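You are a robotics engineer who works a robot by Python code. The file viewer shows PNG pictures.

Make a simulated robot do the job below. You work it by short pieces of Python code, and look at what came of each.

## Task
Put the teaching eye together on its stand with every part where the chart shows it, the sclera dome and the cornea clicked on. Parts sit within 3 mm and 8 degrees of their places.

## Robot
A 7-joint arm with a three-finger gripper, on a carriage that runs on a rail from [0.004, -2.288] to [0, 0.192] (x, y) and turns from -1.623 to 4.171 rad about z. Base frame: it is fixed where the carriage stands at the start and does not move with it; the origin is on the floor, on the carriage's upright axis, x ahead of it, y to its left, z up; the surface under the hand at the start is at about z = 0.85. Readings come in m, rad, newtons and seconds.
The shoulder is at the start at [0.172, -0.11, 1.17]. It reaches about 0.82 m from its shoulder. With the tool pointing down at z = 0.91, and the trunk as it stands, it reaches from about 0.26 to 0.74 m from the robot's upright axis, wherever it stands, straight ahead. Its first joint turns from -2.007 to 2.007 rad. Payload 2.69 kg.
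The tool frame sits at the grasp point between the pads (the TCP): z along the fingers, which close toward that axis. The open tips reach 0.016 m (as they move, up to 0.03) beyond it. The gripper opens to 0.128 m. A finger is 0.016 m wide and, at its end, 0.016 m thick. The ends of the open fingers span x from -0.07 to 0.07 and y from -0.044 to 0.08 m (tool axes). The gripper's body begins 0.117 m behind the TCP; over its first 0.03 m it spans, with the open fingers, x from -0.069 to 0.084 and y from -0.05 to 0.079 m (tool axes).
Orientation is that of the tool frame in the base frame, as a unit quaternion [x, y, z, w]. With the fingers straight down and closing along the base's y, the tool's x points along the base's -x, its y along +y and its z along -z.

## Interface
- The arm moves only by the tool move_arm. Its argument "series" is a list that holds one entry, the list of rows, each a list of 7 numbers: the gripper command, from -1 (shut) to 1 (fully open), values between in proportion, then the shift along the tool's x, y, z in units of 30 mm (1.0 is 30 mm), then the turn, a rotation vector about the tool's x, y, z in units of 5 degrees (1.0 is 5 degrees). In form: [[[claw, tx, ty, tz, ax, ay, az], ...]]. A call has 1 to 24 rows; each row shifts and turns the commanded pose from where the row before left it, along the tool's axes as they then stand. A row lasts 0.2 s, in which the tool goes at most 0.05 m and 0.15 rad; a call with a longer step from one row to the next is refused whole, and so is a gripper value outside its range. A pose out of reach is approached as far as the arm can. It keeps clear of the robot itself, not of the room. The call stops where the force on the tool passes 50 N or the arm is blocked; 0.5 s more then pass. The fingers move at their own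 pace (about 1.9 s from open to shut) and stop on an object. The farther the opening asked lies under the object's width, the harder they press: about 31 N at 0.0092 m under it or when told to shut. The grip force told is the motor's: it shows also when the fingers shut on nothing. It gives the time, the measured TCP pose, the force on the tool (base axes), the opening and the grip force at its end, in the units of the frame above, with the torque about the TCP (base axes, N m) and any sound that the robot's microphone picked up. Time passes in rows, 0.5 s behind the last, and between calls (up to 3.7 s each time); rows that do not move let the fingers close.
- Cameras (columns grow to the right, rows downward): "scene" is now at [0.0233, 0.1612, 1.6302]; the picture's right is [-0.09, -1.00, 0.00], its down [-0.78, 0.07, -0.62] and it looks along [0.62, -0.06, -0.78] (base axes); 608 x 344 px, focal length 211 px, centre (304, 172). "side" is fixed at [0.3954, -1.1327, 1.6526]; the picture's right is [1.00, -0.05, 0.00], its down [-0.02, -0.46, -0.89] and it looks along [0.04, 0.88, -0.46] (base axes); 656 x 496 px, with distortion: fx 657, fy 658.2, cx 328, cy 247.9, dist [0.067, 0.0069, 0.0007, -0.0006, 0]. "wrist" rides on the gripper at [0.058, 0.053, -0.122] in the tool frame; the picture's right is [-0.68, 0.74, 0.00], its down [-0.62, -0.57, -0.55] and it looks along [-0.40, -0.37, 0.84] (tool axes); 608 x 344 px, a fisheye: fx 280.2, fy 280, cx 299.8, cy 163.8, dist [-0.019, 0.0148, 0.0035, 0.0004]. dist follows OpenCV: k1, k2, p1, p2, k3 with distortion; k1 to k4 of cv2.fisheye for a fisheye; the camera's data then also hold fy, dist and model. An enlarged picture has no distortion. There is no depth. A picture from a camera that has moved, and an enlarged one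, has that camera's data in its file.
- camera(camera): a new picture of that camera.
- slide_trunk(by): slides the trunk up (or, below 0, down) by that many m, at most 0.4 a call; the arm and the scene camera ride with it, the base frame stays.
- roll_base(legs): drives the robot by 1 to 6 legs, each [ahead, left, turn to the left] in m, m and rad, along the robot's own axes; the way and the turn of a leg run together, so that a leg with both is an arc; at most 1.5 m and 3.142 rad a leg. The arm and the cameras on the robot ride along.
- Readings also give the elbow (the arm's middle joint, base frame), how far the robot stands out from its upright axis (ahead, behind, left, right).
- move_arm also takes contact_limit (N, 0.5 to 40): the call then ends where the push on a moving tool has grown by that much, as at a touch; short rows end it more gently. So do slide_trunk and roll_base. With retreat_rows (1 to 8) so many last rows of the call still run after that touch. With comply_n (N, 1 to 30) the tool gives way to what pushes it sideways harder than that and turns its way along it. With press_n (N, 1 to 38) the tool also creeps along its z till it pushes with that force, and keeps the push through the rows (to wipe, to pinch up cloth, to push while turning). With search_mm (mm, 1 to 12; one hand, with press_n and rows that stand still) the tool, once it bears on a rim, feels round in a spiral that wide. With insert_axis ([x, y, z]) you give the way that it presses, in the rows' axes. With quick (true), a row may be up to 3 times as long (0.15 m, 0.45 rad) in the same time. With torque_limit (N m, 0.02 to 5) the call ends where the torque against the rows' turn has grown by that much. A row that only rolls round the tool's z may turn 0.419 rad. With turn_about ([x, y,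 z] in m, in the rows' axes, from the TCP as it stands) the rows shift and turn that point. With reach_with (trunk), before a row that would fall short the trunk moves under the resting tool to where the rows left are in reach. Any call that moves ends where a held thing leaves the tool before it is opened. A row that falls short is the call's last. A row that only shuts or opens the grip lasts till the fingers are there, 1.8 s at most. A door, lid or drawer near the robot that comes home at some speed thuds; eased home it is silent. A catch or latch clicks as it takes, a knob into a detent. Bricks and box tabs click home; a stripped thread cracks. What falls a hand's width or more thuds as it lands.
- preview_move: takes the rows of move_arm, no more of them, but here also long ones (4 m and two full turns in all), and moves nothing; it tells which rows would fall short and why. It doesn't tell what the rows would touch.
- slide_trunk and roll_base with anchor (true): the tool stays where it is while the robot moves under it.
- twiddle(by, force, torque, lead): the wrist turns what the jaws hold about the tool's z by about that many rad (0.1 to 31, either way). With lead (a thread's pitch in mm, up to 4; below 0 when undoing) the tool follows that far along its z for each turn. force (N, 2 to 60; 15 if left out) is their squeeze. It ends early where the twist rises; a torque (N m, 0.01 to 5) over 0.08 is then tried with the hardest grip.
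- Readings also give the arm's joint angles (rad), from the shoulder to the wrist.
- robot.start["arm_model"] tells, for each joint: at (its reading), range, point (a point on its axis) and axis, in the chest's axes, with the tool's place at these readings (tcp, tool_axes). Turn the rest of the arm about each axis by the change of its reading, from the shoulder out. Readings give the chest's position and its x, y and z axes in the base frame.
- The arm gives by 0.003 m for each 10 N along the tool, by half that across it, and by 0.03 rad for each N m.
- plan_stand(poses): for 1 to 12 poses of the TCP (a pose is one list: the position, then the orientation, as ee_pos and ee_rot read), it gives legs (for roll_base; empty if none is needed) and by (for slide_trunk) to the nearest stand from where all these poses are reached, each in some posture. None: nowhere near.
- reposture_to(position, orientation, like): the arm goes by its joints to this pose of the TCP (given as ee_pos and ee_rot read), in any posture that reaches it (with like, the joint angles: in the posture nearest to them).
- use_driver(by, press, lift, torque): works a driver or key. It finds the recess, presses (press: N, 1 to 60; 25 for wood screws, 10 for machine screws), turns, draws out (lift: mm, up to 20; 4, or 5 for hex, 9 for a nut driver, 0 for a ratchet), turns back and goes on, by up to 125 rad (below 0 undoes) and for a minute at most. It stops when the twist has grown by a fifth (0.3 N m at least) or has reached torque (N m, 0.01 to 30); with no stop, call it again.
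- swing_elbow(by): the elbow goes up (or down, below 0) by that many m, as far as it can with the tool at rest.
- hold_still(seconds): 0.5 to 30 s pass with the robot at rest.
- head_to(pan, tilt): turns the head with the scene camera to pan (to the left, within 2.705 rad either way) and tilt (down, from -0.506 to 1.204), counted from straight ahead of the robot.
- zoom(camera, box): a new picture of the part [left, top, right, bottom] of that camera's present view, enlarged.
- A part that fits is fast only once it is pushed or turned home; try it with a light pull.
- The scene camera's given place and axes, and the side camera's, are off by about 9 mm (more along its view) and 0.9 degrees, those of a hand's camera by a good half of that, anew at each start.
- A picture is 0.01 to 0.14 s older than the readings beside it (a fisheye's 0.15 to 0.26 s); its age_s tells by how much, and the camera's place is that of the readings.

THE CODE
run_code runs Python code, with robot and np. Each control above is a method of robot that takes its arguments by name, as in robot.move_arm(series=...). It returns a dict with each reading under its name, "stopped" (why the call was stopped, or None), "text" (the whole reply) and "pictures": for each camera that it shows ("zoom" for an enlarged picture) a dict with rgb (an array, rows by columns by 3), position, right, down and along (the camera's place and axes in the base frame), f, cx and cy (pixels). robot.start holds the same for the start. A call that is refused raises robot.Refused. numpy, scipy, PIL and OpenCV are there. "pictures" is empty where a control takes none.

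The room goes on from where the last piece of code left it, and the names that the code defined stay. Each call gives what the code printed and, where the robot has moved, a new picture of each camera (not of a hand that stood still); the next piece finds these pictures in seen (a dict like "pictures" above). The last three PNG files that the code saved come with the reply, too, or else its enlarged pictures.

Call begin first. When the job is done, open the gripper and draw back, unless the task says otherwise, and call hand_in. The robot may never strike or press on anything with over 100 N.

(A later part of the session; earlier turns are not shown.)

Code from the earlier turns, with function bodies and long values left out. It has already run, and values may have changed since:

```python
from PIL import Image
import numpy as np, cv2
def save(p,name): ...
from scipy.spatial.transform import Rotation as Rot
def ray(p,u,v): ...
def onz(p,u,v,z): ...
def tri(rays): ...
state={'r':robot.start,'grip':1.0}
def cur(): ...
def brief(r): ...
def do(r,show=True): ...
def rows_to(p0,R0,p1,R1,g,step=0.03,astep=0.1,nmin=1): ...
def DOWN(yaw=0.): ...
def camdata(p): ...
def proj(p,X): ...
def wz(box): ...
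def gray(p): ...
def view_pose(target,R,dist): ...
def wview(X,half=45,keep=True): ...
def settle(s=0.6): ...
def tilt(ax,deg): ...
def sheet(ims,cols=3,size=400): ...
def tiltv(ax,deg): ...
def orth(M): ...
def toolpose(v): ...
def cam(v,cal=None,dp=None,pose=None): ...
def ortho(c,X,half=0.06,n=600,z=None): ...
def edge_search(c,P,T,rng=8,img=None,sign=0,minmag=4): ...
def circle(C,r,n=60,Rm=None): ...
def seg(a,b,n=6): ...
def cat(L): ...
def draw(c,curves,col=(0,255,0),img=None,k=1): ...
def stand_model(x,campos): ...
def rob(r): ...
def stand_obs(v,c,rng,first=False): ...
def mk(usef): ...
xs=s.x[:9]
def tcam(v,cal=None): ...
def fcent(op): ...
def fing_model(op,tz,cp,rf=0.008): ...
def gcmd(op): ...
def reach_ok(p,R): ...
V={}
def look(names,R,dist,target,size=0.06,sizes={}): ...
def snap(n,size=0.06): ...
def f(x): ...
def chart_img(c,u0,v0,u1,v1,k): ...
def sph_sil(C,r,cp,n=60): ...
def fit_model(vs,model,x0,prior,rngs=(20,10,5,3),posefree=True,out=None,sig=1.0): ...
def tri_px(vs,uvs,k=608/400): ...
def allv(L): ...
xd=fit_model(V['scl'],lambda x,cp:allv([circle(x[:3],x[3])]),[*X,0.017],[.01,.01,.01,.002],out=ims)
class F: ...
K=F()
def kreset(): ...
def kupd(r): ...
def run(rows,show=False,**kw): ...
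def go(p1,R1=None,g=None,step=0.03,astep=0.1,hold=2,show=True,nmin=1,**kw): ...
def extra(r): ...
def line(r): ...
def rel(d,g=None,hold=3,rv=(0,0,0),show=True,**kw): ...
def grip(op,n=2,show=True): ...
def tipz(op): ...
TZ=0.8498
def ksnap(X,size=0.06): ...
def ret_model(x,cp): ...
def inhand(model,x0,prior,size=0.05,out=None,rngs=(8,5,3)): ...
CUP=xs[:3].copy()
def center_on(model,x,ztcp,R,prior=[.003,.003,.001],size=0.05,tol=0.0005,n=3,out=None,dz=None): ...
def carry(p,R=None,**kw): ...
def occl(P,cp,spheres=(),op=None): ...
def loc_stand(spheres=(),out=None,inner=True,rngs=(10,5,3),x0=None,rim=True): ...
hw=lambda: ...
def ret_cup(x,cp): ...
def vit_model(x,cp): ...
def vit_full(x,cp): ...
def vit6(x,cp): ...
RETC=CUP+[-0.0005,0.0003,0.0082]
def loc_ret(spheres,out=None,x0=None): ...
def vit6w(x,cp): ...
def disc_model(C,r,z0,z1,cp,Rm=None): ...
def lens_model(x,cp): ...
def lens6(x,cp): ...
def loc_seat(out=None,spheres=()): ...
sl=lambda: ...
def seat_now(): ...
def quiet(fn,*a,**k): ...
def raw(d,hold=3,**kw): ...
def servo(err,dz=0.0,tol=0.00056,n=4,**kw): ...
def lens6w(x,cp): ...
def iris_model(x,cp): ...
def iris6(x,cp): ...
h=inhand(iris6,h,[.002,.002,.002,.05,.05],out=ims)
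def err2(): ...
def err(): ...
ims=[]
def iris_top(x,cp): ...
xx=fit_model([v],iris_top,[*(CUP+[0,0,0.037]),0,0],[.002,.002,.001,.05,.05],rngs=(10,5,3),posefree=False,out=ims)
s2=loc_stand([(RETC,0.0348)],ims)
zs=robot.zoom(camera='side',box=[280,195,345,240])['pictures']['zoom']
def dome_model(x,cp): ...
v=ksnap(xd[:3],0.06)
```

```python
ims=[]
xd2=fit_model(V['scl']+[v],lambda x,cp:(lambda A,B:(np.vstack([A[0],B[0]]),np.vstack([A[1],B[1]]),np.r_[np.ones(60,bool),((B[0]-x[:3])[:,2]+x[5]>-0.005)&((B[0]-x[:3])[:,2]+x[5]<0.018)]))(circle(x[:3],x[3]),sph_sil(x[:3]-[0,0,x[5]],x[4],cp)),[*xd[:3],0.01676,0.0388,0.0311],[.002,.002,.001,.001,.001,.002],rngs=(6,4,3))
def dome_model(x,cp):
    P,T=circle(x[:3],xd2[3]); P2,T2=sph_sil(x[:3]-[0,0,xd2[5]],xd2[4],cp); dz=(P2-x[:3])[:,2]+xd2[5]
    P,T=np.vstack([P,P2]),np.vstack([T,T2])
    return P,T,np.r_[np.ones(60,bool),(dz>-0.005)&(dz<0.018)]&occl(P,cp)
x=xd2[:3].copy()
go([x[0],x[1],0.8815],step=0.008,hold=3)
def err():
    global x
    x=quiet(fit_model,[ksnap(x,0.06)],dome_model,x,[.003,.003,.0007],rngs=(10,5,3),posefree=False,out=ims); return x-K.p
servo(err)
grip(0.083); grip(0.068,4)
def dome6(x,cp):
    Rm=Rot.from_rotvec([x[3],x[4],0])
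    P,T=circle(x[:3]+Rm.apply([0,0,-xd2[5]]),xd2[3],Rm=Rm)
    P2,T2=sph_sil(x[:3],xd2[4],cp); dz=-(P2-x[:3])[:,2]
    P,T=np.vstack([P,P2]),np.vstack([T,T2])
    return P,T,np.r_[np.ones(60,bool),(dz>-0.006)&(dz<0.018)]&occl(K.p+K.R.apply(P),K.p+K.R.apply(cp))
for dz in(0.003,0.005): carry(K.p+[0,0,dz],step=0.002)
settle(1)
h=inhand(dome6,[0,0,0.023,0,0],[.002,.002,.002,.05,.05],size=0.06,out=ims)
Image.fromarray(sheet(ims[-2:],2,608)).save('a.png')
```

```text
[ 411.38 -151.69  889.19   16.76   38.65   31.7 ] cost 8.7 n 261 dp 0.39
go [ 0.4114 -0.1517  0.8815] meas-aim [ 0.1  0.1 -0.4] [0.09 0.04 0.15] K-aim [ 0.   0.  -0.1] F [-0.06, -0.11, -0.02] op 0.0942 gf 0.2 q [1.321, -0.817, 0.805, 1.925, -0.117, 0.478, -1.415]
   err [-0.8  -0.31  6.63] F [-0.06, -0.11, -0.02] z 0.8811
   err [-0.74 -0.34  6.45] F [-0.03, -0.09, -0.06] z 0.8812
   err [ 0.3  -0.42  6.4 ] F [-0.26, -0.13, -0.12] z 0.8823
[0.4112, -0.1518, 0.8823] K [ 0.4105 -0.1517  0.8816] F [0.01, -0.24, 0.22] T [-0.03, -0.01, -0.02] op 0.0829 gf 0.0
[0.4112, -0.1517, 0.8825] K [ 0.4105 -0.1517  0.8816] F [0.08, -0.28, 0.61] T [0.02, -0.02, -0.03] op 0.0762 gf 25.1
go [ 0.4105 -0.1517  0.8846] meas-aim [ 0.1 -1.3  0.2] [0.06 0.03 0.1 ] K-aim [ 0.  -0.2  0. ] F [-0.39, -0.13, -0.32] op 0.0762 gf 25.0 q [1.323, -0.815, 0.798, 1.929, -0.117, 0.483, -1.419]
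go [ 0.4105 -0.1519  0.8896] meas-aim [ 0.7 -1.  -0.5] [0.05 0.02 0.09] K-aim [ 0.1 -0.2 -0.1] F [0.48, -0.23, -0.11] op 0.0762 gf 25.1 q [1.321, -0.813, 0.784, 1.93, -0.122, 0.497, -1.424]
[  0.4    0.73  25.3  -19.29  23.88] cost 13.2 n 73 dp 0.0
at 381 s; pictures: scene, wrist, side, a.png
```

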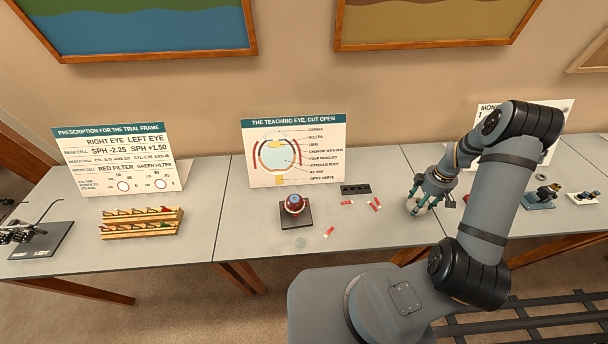

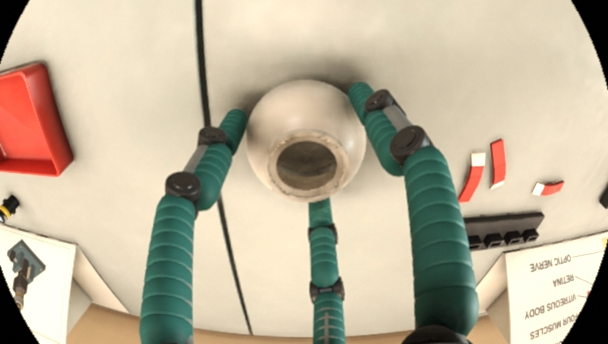

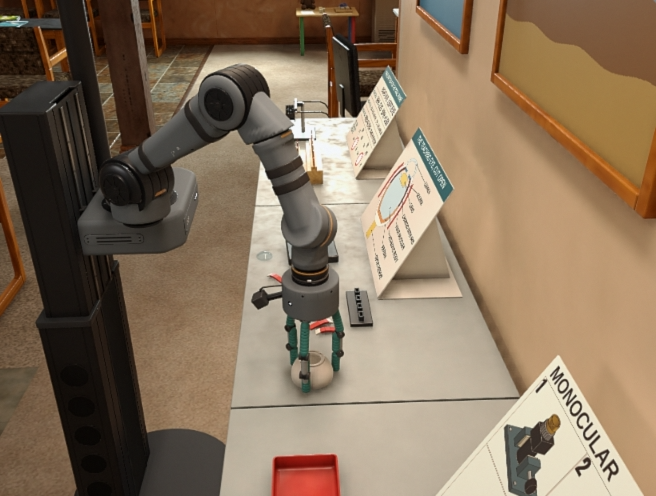

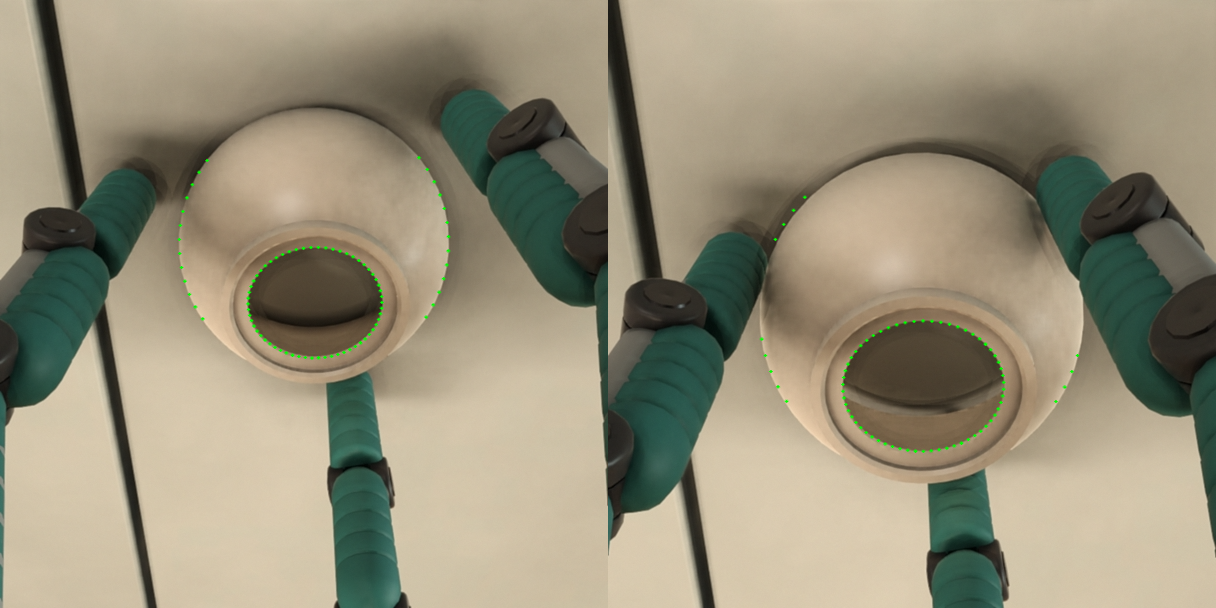

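```python
carry([0.41,-0.14,0.96],step=0.01,show=False)
carry([0.42,0.0,1.04],step=0.015,show=False)
carry([CUP[0],CUP[1],1.04],step=0.02)
def dome6(x,cp):
    Rm=Rot.from_rotvec([x[3],x[4],0])
    P,T=circle(x[:3]+Rm.apply([0,0,-xd2[5]]),xd2[3],Rm=Rm)
    P2,T2=sph_sil(x[:3],xd2[4],cp); dz=-(P2-x[:3])[:,2]
    Cb=x[:3]+Rm.apply([0,0,0.0086]); P3,T3=circle(Cb,0.0377,Rm=Rm); v3=((P3-x[:3])*(cp-P3)).sum(1)>0.0002
    P,T=np.vstack([P,P2,P3]),np.vstack([T,T2,T3])
    return P,T,np.r_[np.ones(60,bool),(dz>-0.007)&(dz<0.018),v3]&occl(K.p+K.R.apply(P),K.p+K.R.apply(cp))
ims=[]
h=inhand(dome6,[0,-0.0002,0.0245,0,0],[.0005,.0005,.002,.03,.03],size=0.06,out=ims,rngs=(6,4,3))
def err():
    s2=quiet(loc_stand,[(hw(),0.0392),(RETC,0.0348)],ims); return s2+[0,-0.0002,0.0086]-hw()
carry([CUP[0],CUP[1],1.02],step=0.006,hold=3)
e=servo(err)
Image.fromarray(sheet([ims[0],ims[-1]],2,608)).save('a.png')
```

```text
go [0.4218 0.3422 1.04  ] meas-aim [-0.3 -2.1 -1. ] [0.03 0.01 0.05] K-aim [-0.1 -0.3 -0.2] F [0.41, 0.29, -0.38] op 0.0769 gf 24.7 q [0.461, -1.278, 0.337, 1.962, -0.262, 0.983, -0.227]
[-0.38  0.07 24.83  4.01 -0.61] cost 5.2 n 79 dp 0.0
go [0.4218 0.3422 1.02  ] meas-aim [ 1.  -0.1 -0.2] [0.02 0.01 0.04] K-aim [ 0.2 -0.  -0. ] F [0.25, 0.14, -0.59] op 0.0769 gf 24.9 q [0.468, -1.288, 0.384, 1.983, -0.239, 0.902, -0.199]
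   err [ -1.6   -0.25 -49.44] F [0.25, 0.14, -0.59] z 1.0198
   err [ -0.36   0.83 -49.9 ] F [-0.3, 0.22, -0.09] z 1.0188
   err [ -0.68  -0.43 -49.37] F [-0.02, 0.25, -0.51] z 1.0194
   err [  0.23  -0.46 -49.58] F [0.02, -0.02, -0.61] z 1.02
at 394 s; pictures: scene, wrist, side, a.png
```

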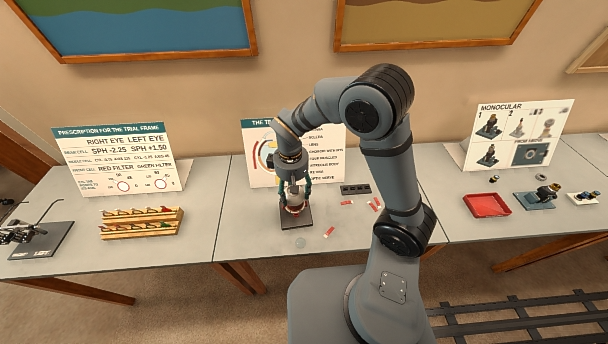

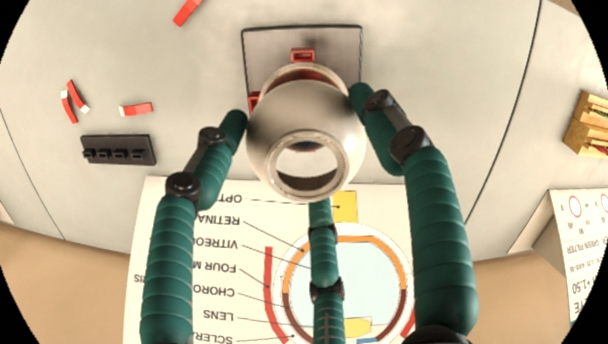

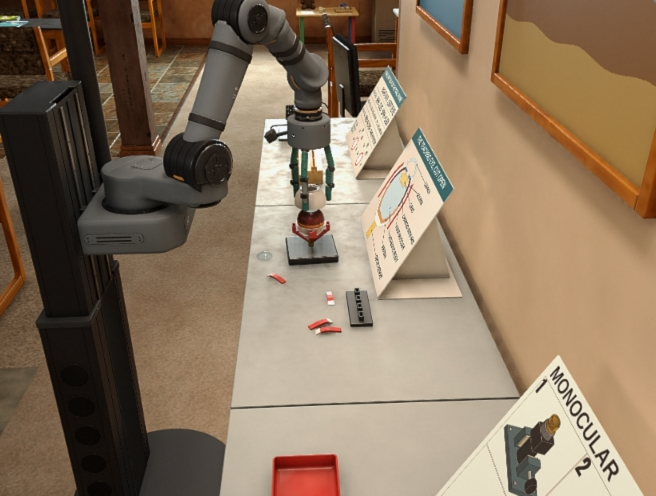

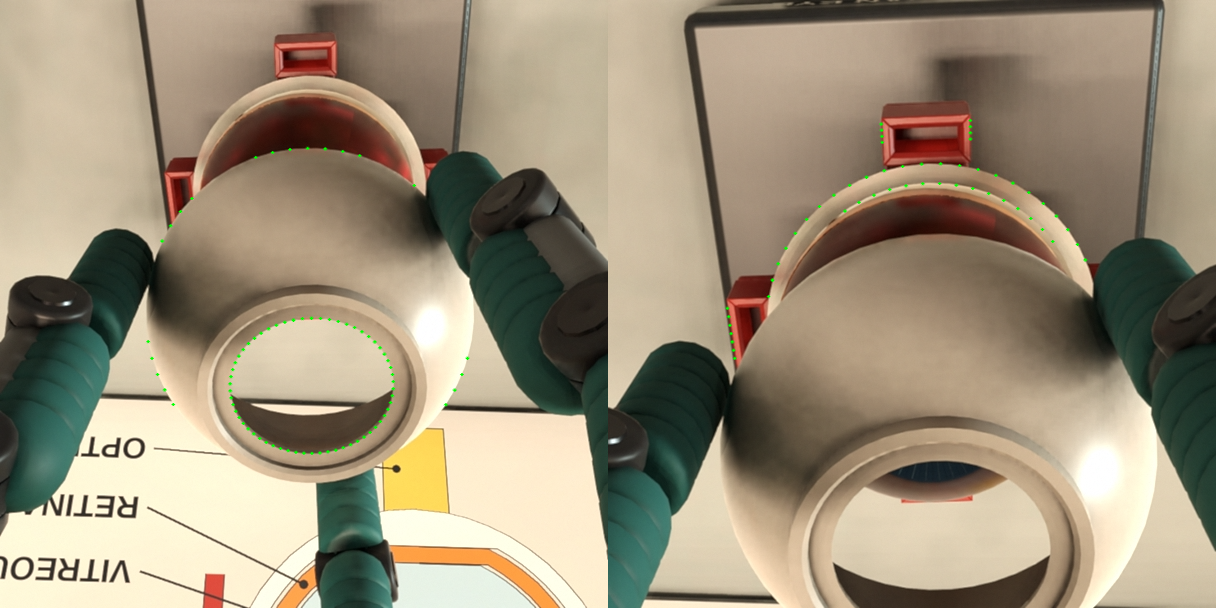

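```python
SYAW=xs[5]
def sock(k):
    a=SYAW+k*np.pi/2; e=np.array([np.cos(a),np.sin(a),0]); return CUP+e*0.0417+[0,0,xs[8]],e
def subpix(m):
    j,i=np.unravel_index(m.argmax(),m.shape); j=np.clip(j,1,m.shape[0]-2); i=np.clip(i,1,m.shape[1]-2)
    return np.array([j+0.5*(m[j-1,i]-m[j+1,i])/(m[j-1,i]-2*m[j,i]+m[j+1,i]),i+0.5*(m[j,i-1]-m[j,i+1])/(m[j,i-1]-2*m[j,i]+m[j,i+1])]),m.max()
s2=quiet(loc_stand,[(hw(),0.0392),(RETC,0.0348)],ims)
v=ksnap(sock(2)[0],0.03); c=cam(v,pose=v['tp'])
Xs=sock(2)[0]+(s2-CUP)+[-0.002,0,0]
TPL=ortho(c,Xs,0.012,240)[70:170]
def by_socket():
    v=ksnap(sock(2)[0],0.03); c=cam(v,pose=v['tp'])
    X=sock(2)[0]+[-0.002,0,s2[2]-CUP[2]]
    O=ortho(c,X,0.018,360); m=cv2.matchTemplate(O,TPL,cv2.TM_CCOEFF_NORMED); (j,i),q=subpix(m)
    ims.append(v['rgb'])
    if q<0.8: print('   weak match',q)
    return CUP+[-(j-130)*1e-4,-(i-60)*1e-4,s2[2]-CUP[2]]
print(s2,by_socket())
def err(): return by_socket()+[0,-0.0003,0.0086]-hw()
for dz in(-0.012,-0.012,-0.008): 
    e=servo(err,dz)
    print('   rim says',np.round((quiet(loc_stand,[(hw(),0.0392),(RETC,0.0348)],None)+[0,-0.0003,0.0086]-hw())*1000,2))
zs=robot.zoom(camera='side',box=[280,185,345,235])['pictures']['zoom']
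Image.fromarray(sheet([ims[-1],zs['rgb']],2,608)).save('a.png')
```

```text
[0.4211 0.3428 0.9367] [0.4211 0.3428 0.9367]
   err [ -0.54  -0.14 -37.58] F [0.38, -0.04, -0.53] z 1.0076
   rim says [ -0.49  -0.14 -38.04]
   err [  0.68  -0.35 -25.5 ] F [-0.32, 0.44, -0.77] z 0.9953
   err [ -0.21  -0.96 -25.43] F [-0.07, -0.05, -0.77] z 0.9952
   err [ -0.03  -0.78 -25.33] F [-0.42, 0.21, -0.66] z 0.995
   err [  0.07   0.19 -25.33] F [0.25, 0.02, -0.53] z 0.995
   rim says [  0.25   0.27 -25.83]
   err [ -0.17   1.2  -17.23] F [0.09, 0.12, -0.86] z 0.9869
   err [ -0.59   0.06 -17.  ] F [-0.07, 0.02, -0.51] z 0.986
   err [ -0.7   -0.13 -17.  ] F [-0.15, -0.3, -0.12] z 0.986
   err [  0.67  -0.24 -17.12] F [0.08, -0.19, -0.4] z 0.9879
   rim says [ -0.14  -0.16 -17.8 ]
at 403 s; pictures: scene, wrist, side, a.png
```

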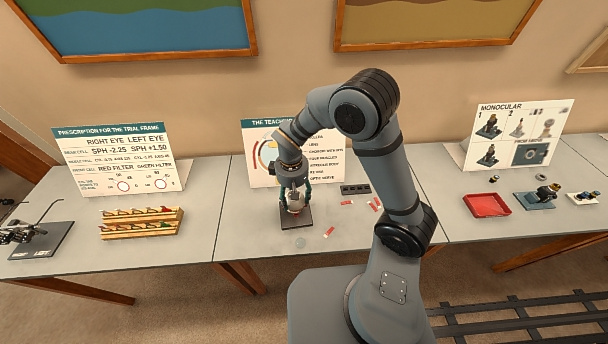

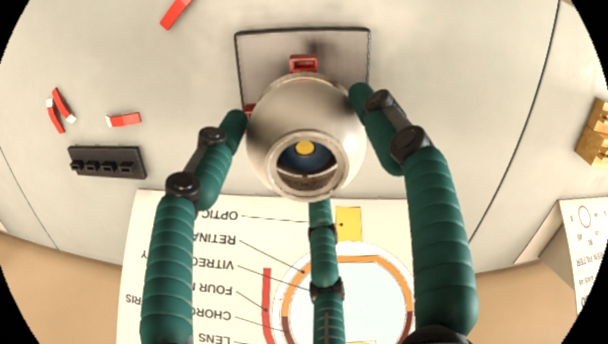

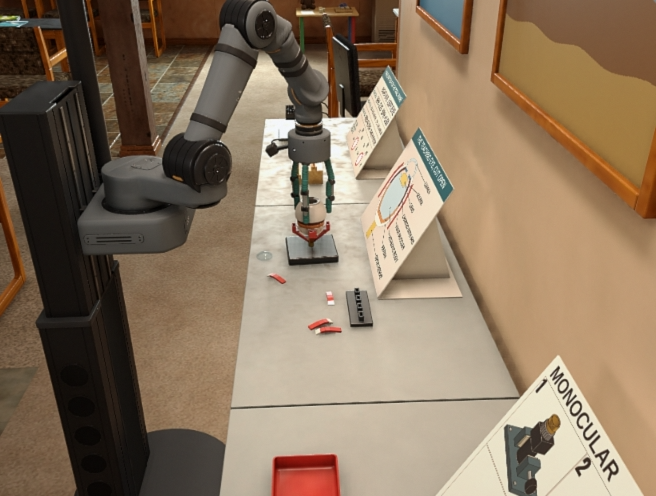

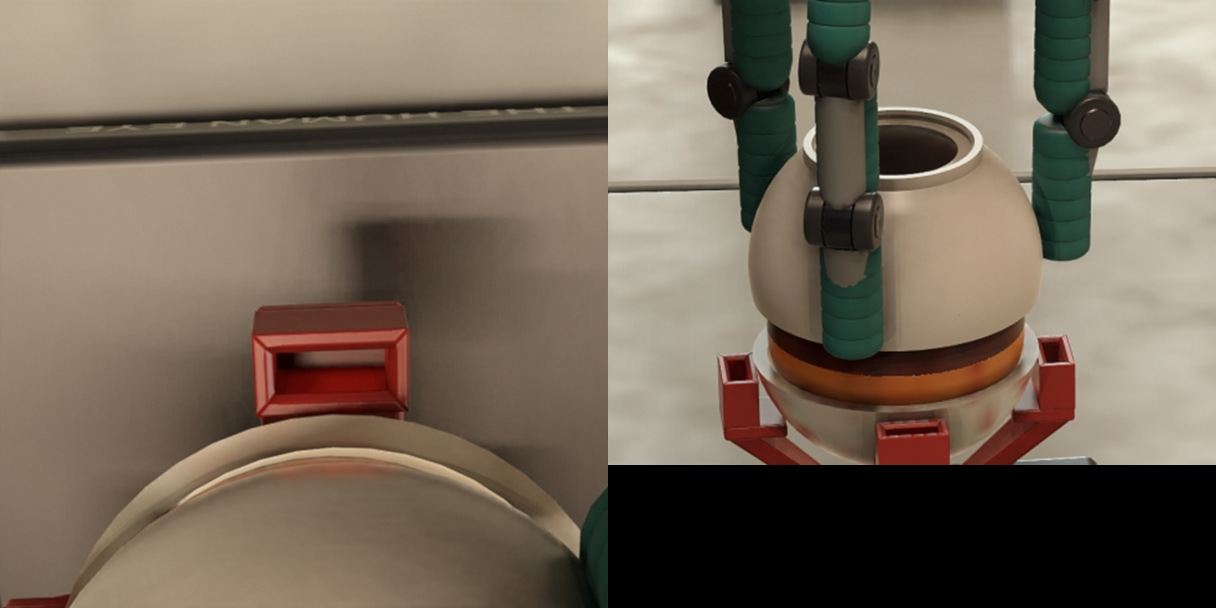

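```python
for dz in(-0.005,-0.004,-0.004):
    r=rel([0,0,dz],step=0.001,contact_limit=2.5,hold=2,show=False); line(r)
    if r['stopped']: break
    e=servo(err,tol=0.00062,n=2)
if not r['stopped']:
    r=rel([0,0,-0.007],step=0.0005,contact_limit=2.5,hold=0,show=False); line(r)
line(settle()); print(err()*1000)
zs=robot.zoom(camera='side',box=[280,195,345,245])['pictures']['zoom']
Image.fromarray(sheet([ims[-1],zs['rgb']],2,608)).save('a.png')
```

```text
[0.4225, 0.3407, 0.9825] K [0.4218 0.3416 0.9823] F [-0.09, -0.12, -0.08] T [0.01, 0.0, -0.02] op 0.0769 gf 25.1
   err [ -0.92   0.22 -12.19] F [-0.09, -0.12, -0.08] z 0.9825
   weak match 0.59638345
   err [  0.22   0.19 -12.32] F [0.21, 0.24, -0.38] z 0.9831
[0.4202, 0.3413, 0.9787] K [0.4211 0.3414 0.9785] F [-0.46, -0.2, -0.55] T [-0.04, 0.01, 0.02] op 0.0769 gf 24.5
   err [ 1.12  0.01 -8.35] F [-0.46, -0.2, -0.55] z 0.9787
   err [-0.54 -0.88 -8.52] F [0.05, -0.07, -0.48] z 0.9795
[0.4222, 0.3409, 0.9741] K [0.4219 0.3411 0.9745] F [0.18, -0.56, -0.43] T [-0.01, 0.0, 0.03] op 0.0769 gf 24.4
   err [-1.08 -0.   -4.39] F [0.18, -0.56, -0.43] z 0.9741
   weak match 0.5915902
   err [-0.19 -0.08 -4.35] F [-0.14, 0.41, 0.1] z 0.9743
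t 414.5 pos [0.421, 0.3409, 0.9689] rv [ 0.12  0.   45.18] F [0.1, 2.7, -0.8] T [0.05, 0.07, -0.04] open 0.0769 gf 24.4 stop stopped in row 13: the force on the tool changed by as much as was asked; the commanded pose now lies on the row's line, as far along as the tool got
   >> joints allow a turn about the tool's z of: [3.142, -2.793]
   >> heard: snap
   >> stopped in row 13: the force on the tool changed by as much as was asked; the commanded pose now lies on the row's line, as far along as the tool got
[0.421, 0.3409, 0.9689] K [0.421  0.3409 0.9689] F [0.1, 2.7, -0.8] T [0.05, 0.07, -0.04] op 0.0769 gf 24.4
   >> heard: snap
   >> stopped in row 13: the force on the tool changed by as much as was asked; the commanded pose now lies on the row's line, as far along as the tool got
[0.421, 0.3409, 0.9689] K [0.421  0.3409 0.9689] F [1.57, 1.99, -0.29] T [0.0, 0.04, 0.01] op 0.0769 gf 24.6
[-0.2077 -0.2801  1.2555]
at 415 s; pictures: scene, wrist, side, a.png
```

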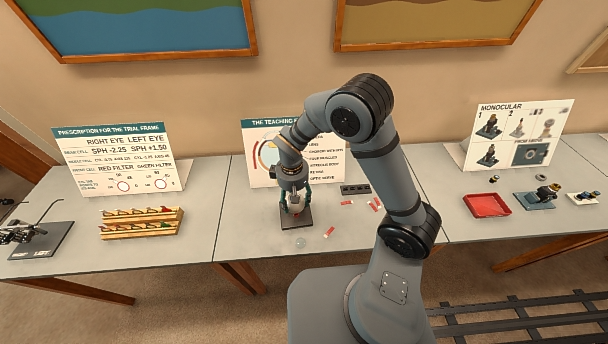

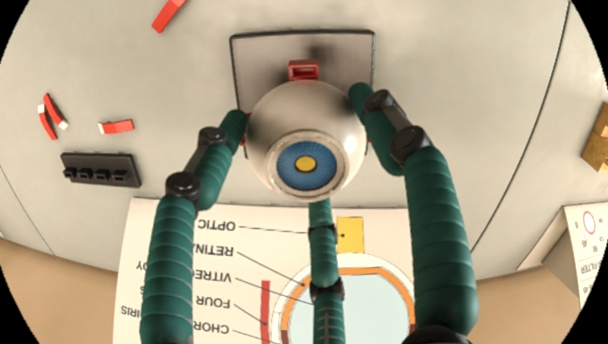

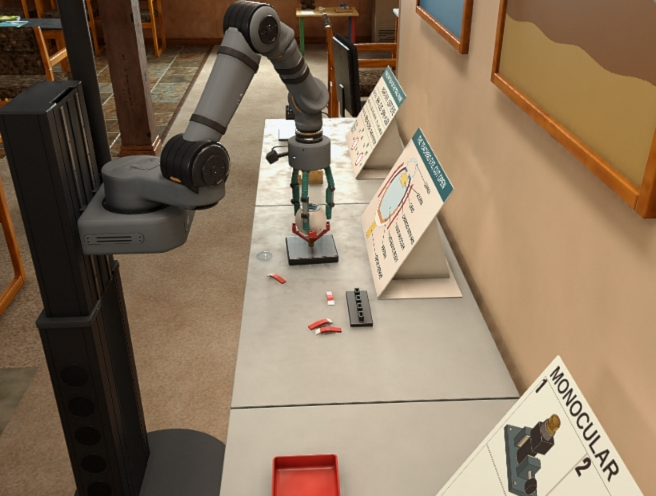

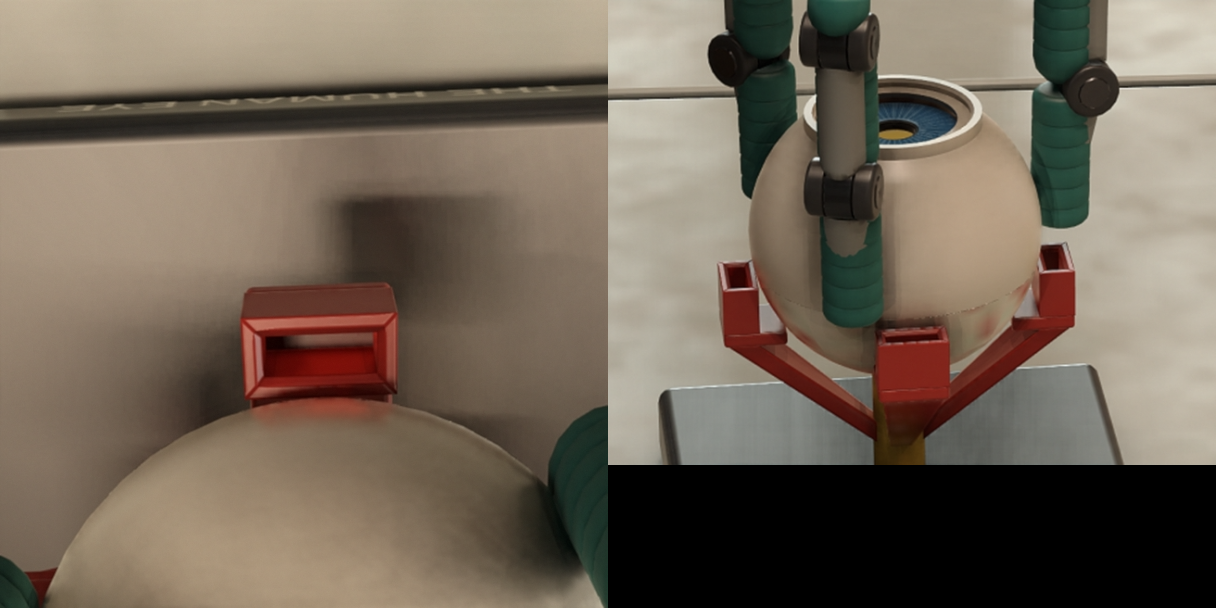

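```python
r=rel([0,0,-0.003],step=0.0004,contact_limit=5,hold=0,show=False); line(r); line(settle())
r=rel([0,0,0.003],step=0.0004,contact_limit=2.5,hold=0,show=False); line(r); line(settle())
```

```text
t 417.1 pos [0.421, 0.3409, 0.9689] rv [ 0.    0.12 45.18] F [0.6, 0.1, 0.2] T [0.03, -0.01, -0.03] open 0.0769 gf 25.5 stop stopped in row 7: the force on the tool changed by as much as was asked; the commanded pose now lies on the row's line, as far along as the tool got
   >> joints allow a turn about the tool's z of: [3.142, -2.793]
   >> stopped in row 7: the force on the tool changed by as much as was asked; the commanded pose now lies on the row's line, as far along as the tool got
[0.421, 0.3409, 0.9689] K [0.421  0.3409 0.9689] F [0.6, 0.1, 0.2] T [0.03, -0.01, -0.03] op 0.0769 gf 25.5
   >> stopped in row 7: the force on the tool changed by as much as was asked; the commanded pose now lies on the row's line, as far along as the tool got
[0.421, 0.3409, 0.9689] K [0.421  0.3409 0.9689] F [0.31, 1.46, 0.33] T [0.02, 0.04, 0.01] op 0.0769 gf 24.4
t 418.8 pos [0.421, 0.3409, 0.9689] rv [ 0.    0.12 45.18] F [0.8, 3.5, 0.0] T [0.01, 0.07, -0.02] open 0.0769 gf 24.6 stop stopped in row 3: the force on the tool changed by as much as was asked; the commanded pose now lies on the row's line, as far along as the tool got
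   >> joints allow a turn about the tool's z of: [3.142, -2.793]
   >> stopped in row 3: the force on the tool changed by as much as was asked; the commanded pose now lies on the row's line, as far along as the tool got
[0.421, 0.3409, 0.9689] K [0.421  0.3409 0.9689] F [0.8, 3.5, 0.0] T [0.01, 0.07, -0.02] op 0.0769 gf 24.6
   >> stopped in row 3: the force on the tool changed by as much as was asked; the commanded pose now lies on the row's line, as far along as the tool got
[0.421, 0.3409, 0.9689] K [0.421  0.3409 0.9689] F [0.16, 2.93, 0.13] T [0.02, 0.03, -0.04] op 0.0769 gf 24.6
at 419 s; pictures: scene, wrist, side
```

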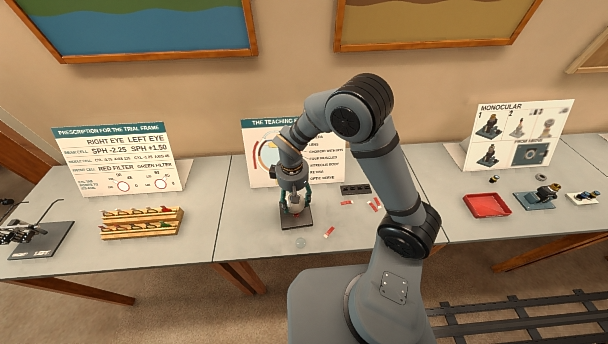

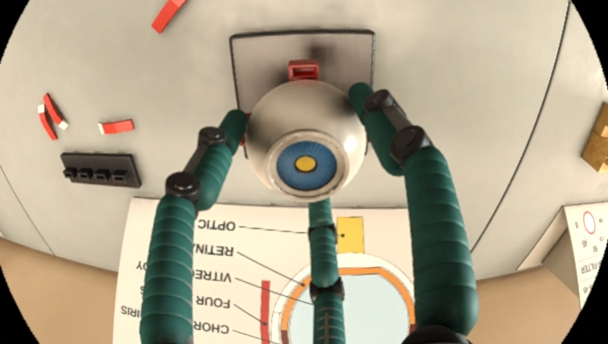

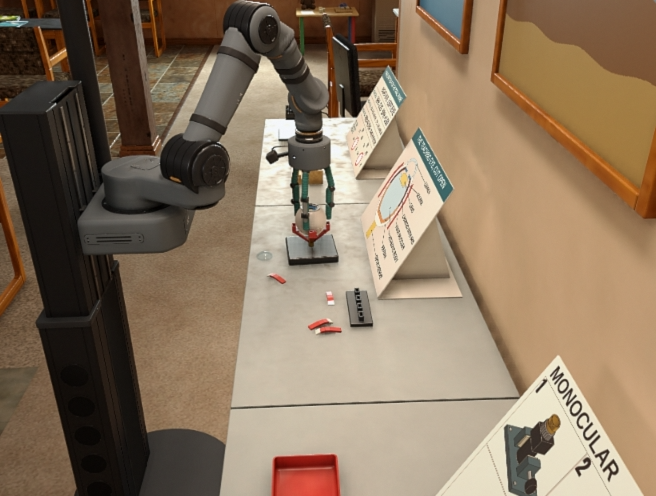

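```python
grip(0.086); rel([0,0,0.05],step=0.008); grip(0.11)
ims=[]
DT=CUP+[0,0,0.0400]
def dome_top(x,cp):
    P,T=cat([circle(x[:3],xd2[3])]); return P,T,occl(P,cp)
v=ksnap(DT,0.06); ims.append(v['rgb']); vdome=v
X,e=tri_px(V['cor'],[(184,207),(213,187),(217,174)]);print(X,e)
xc_=fit_model(V['cor'],lambda x,cp:disc_model(x[:3],x[3],0.0,x[4],cp),[X[0],X[1],TZ,0.020,0.0047],[.003,.003,.0004,.001,.001],rngs=(14,7,4),out=ims)
Image.fromarray(sheet(ims,2,608)).save('a.png')
```

```text
[0.4218, 0.3406, 0.9689] K [0.4214 0.3408 0.9689] F [0.02, 0.7, -0.05] T [0.02, 0.03, -0.02] op 0.0863 gf 0.0
[0.4208, 0.3422, 1.0195] K [0.4212 0.3412 1.0191] F [-0.17, -0.18, 0.42] T [0.03, -0.01, 0.0] op 0.0863 gf 0.1
[0.4208, 0.3421, 1.0196] K [0.4212 0.3412 1.0191] F [0.06, -0.04, -0.12] T [0.01, -0.04, 0.03] op 0.1099 gf 0.1
[0.3037 0.3299 0.8513] [0.24 0.11 0.18]
[303.85 329.58 849.91  19.86   4.87] cost 5.6 n 179 dp 0.49
at 423 s; pictures: scene, wrist, side, a.png
```

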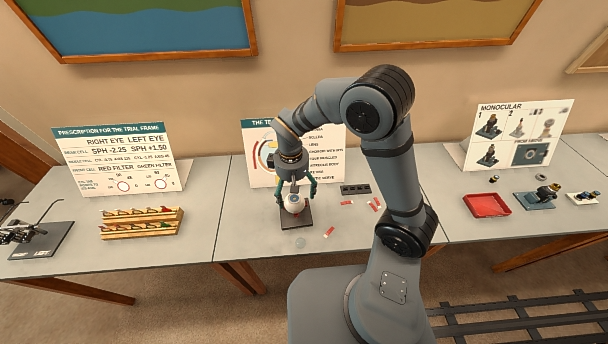

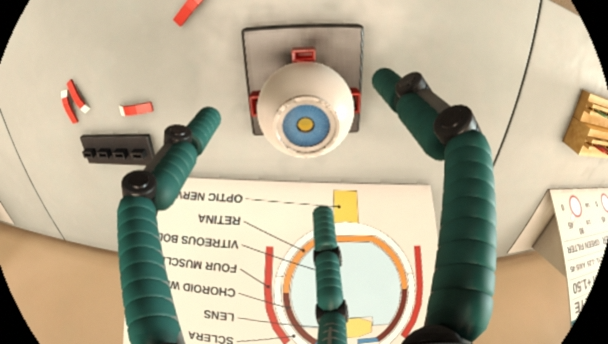

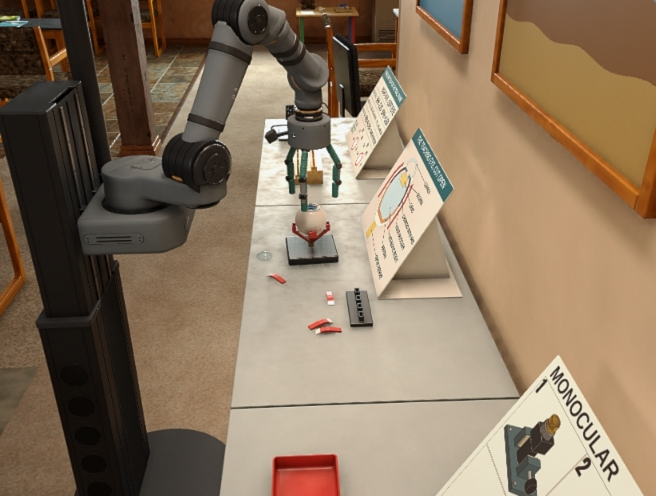

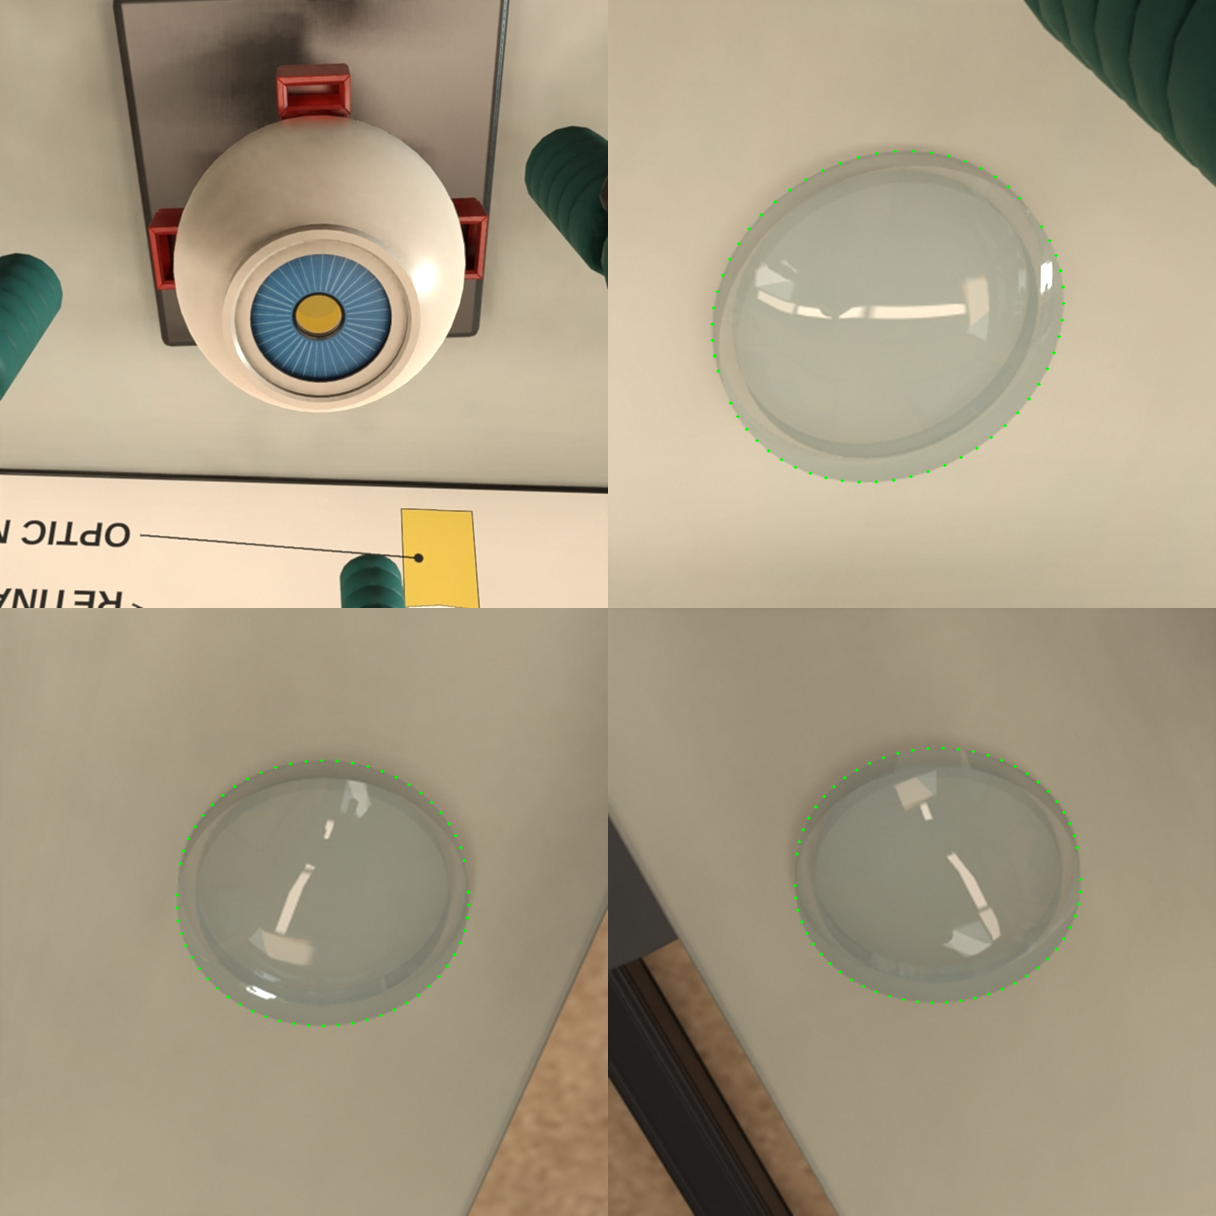

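```python
Rc=DOWN(-10)
go([0.36,0.335,1.04],Rc,g=gcmd(0.05),show=False)
if reach_ok([xc_[0],xc_[1],0.88],Rc):
    go([xc_[0],xc_[1],1.0],Rc)
    go([xc_[0],xc_[1],0.905],Rc,step=0.012,hold=3)
    def cor_model(x,cp):
        P,T,vis=disc_model(x[:3],xc_[3],0.0,xc_[4],cp); return P,T,vis&occl(P,cp)
    ims=[]; x=xc_[:3].copy()
    def err():
        global x
        x=quiet(fit_model,[ksnap(x,0.04)],cor_model,x,[.003,.003,.0007],rngs=(14,7,3),posefree=False,out=ims); return x-K.p
    servo(err); servo(err,-0.018)
    r=rel([0,0,-0.009],step=0.0007,contact_limit=1.5,hold=0,show=False); line(settle()); zt=K.p[2]
    raw([0,0,0.0018]); servo(err)
    Image.fromarray(sheet(ims[-2:],2,608)).save('a.png')
```

```text
go [0.3039 0.3296 1.    ] meas-aim [ 1.  -1.1 -0.5] [ 0.09 -0.24 -0.33] K-aim [ 0.2 -0.2 -0.1] F [-0.6, 0.41, -0.15] op 0.05 gf 0.0 q [0.506, -1.646, 0.243, 2.34, -0.168, 0.646, 1.161]
go [0.3039 0.3296 0.905 ] meas-aim [ 0.5 -0.3 -0.4] [ 0.1  -0.12 -0.33] K-aim [ 0.1 -0.  -0.1] F [0.72, 0.11, -0.43] op 0.05 gf 0.1 q [0.642, -1.77, 0.616, 2.313, -0.063, 0.243, 1.251]
   err [ -0.45   0.12 -55.47] F [0.72, 0.11, -0.43] z 0.9046
   err [ -1.11   0.42 -37.73] F [0.2, 0.26, -0.16] z 0.8869
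   err [ -0.11   0.53 -37.77] F [0.13, 0.2, 0.22] z 0.8876
t 433.9 pos [0.3034, 0.331, 0.8816] rv [  0.11  -0.11 -10.33] F [0.2, -0.4, 0.4] T [0.0, -0.01, 0.05] open 0.05 gf 0.1 stop stopped in row 12: the force on the tool changed by as much as was asked; the commanded pose now lies on the row's line, as far along as the tool got
   >> joints allow a turn about the tool's z of: [1.92, -6.283]
   >> stopped in row 12: the force on the tool changed by as much as was asked; the commanded pose now lies on the row's line, as far along as the tool got
[0.3035, 0.331, 0.8816] K [0.3034 0.331  0.8816] F [-0.16, 0.45, 0.27] T [0.02, 0.04, 0.0] op 0.05 gf 0.1
   err [  0.73   0.19 -32.48] F [-0.36, -0.02, 0.56] z 0.8822
   err [  0.75   0.23 -32.16] F [0.18, 0.04, -0.16] z 0.8821
   err [ -0.26   0.25 -32.28] F [0.35, 0.1, 0.08] z 0.8808
at 437 s; pictures: scene, wrist, side, a.png
```

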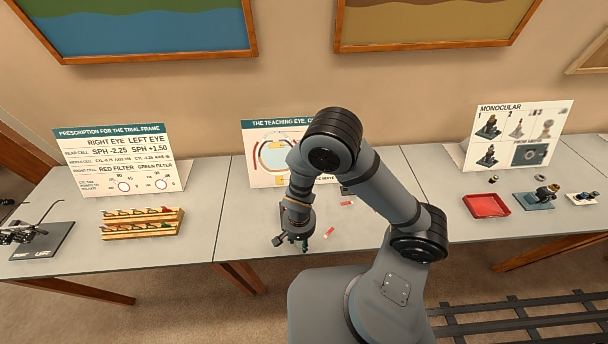

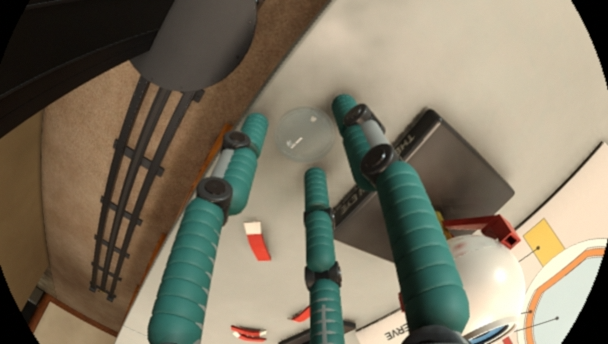

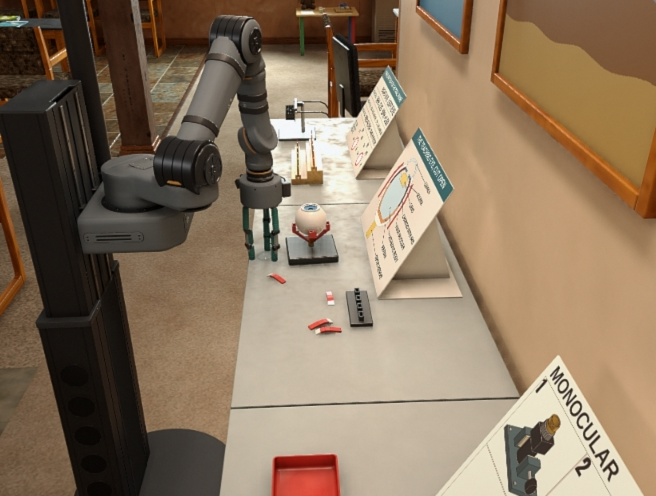

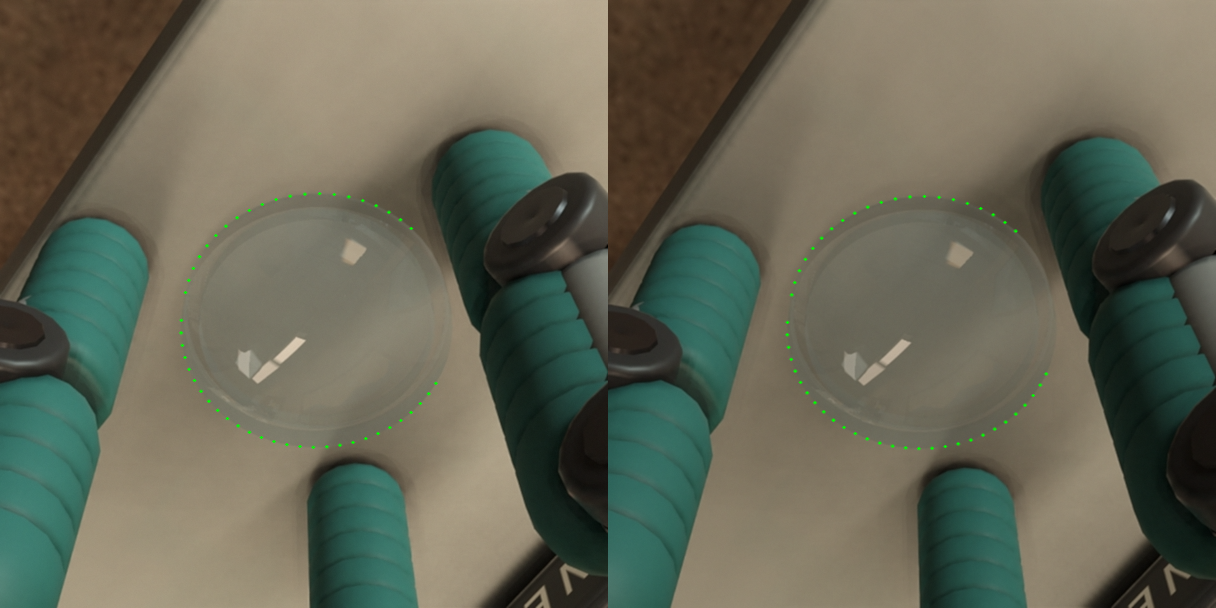

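```python
grip(0.0445); grip(0.034,4)
def cor6(x,cp):
    P,T,vis=disc_model(x[:3],xc_[3],0.0,xc_[4],cp,Rot.from_rotvec([x[3],x[4],0])); return P,T,vis&occl(K.p+K.R.apply(P),K.p+K.R.apply(cp))
ims=[]
h=inhand(cor6,[0,0,0.0323,0,0],[.0007,.0007,.002,.02,.02],size=0.04,out=ims)
for dz in(0.002,0.004): carry(K.p+[0,0,dz],step=0.002)
settle(2); line(state['r'])
h=inhand(cor6,h,[.0007,.0007,.002,.02,.02],size=0.04,out=ims)
zs=robot.zoom(camera='side',box=[235,232,295,277])['pictures']['zoom']
Image.fromarray(sheet(ims+[zs['rgb']],3,560)).save('a.png')
```

```text
[0.3038, 0.3284, 0.8808] K [0.3037 0.3296 0.8821] F [0.17, -0.05, -0.12] T [-0.02, -0.01, -0.01] op 0.0437 gf 0.1
[0.3038, 0.3285, 0.8808] K [0.3037 0.3296 0.8821] F [-0.14, 0.13, 0.01] T [-0.02, 0.03, -0.03] op 0.0398 gf 15.3
[-0.51  0.28 31.96 -2.48 -3.09] cost 2.0 n 28 dp 0.0
go [0.3037 0.3296 0.8841] meas-aim [-1.1 -0.6 -0.4] [0.01 0.11 0.57] K-aim [-0.3 -0.2 -0.1] F [-0.36, -0.13, 0.24] op 0.0398 gf 15.3 q [0.653, -1.78, 0.696, 2.3, -0.042, 0.164, 1.262]
go [0.3034 0.3295 0.888 ] meas-aim [ 0.6 -0.8 -1.2] [0.01 0.09 0.43] K-aim [ 0.1 -0.2 -0.2] F [0.18, 0.04, 0.04] op 0.0398 gf 15.4 q [0.651, -1.778, 0.682, 2.304, -0.045, 0.176, 1.258]
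[0.3041, 0.3287, 0.8868] K [0.3036 0.3293 0.8878] F [0.15, 0.02, -0.15] T [0.01, -0.03, 0.0] op 0.0398 gf 14.9
[-0.57  0.25 31.98 -2.   -5.32] cost 1.2 n 29 dp 0.0
at 443 s; pictures: scene, wrist, side, a.png
```

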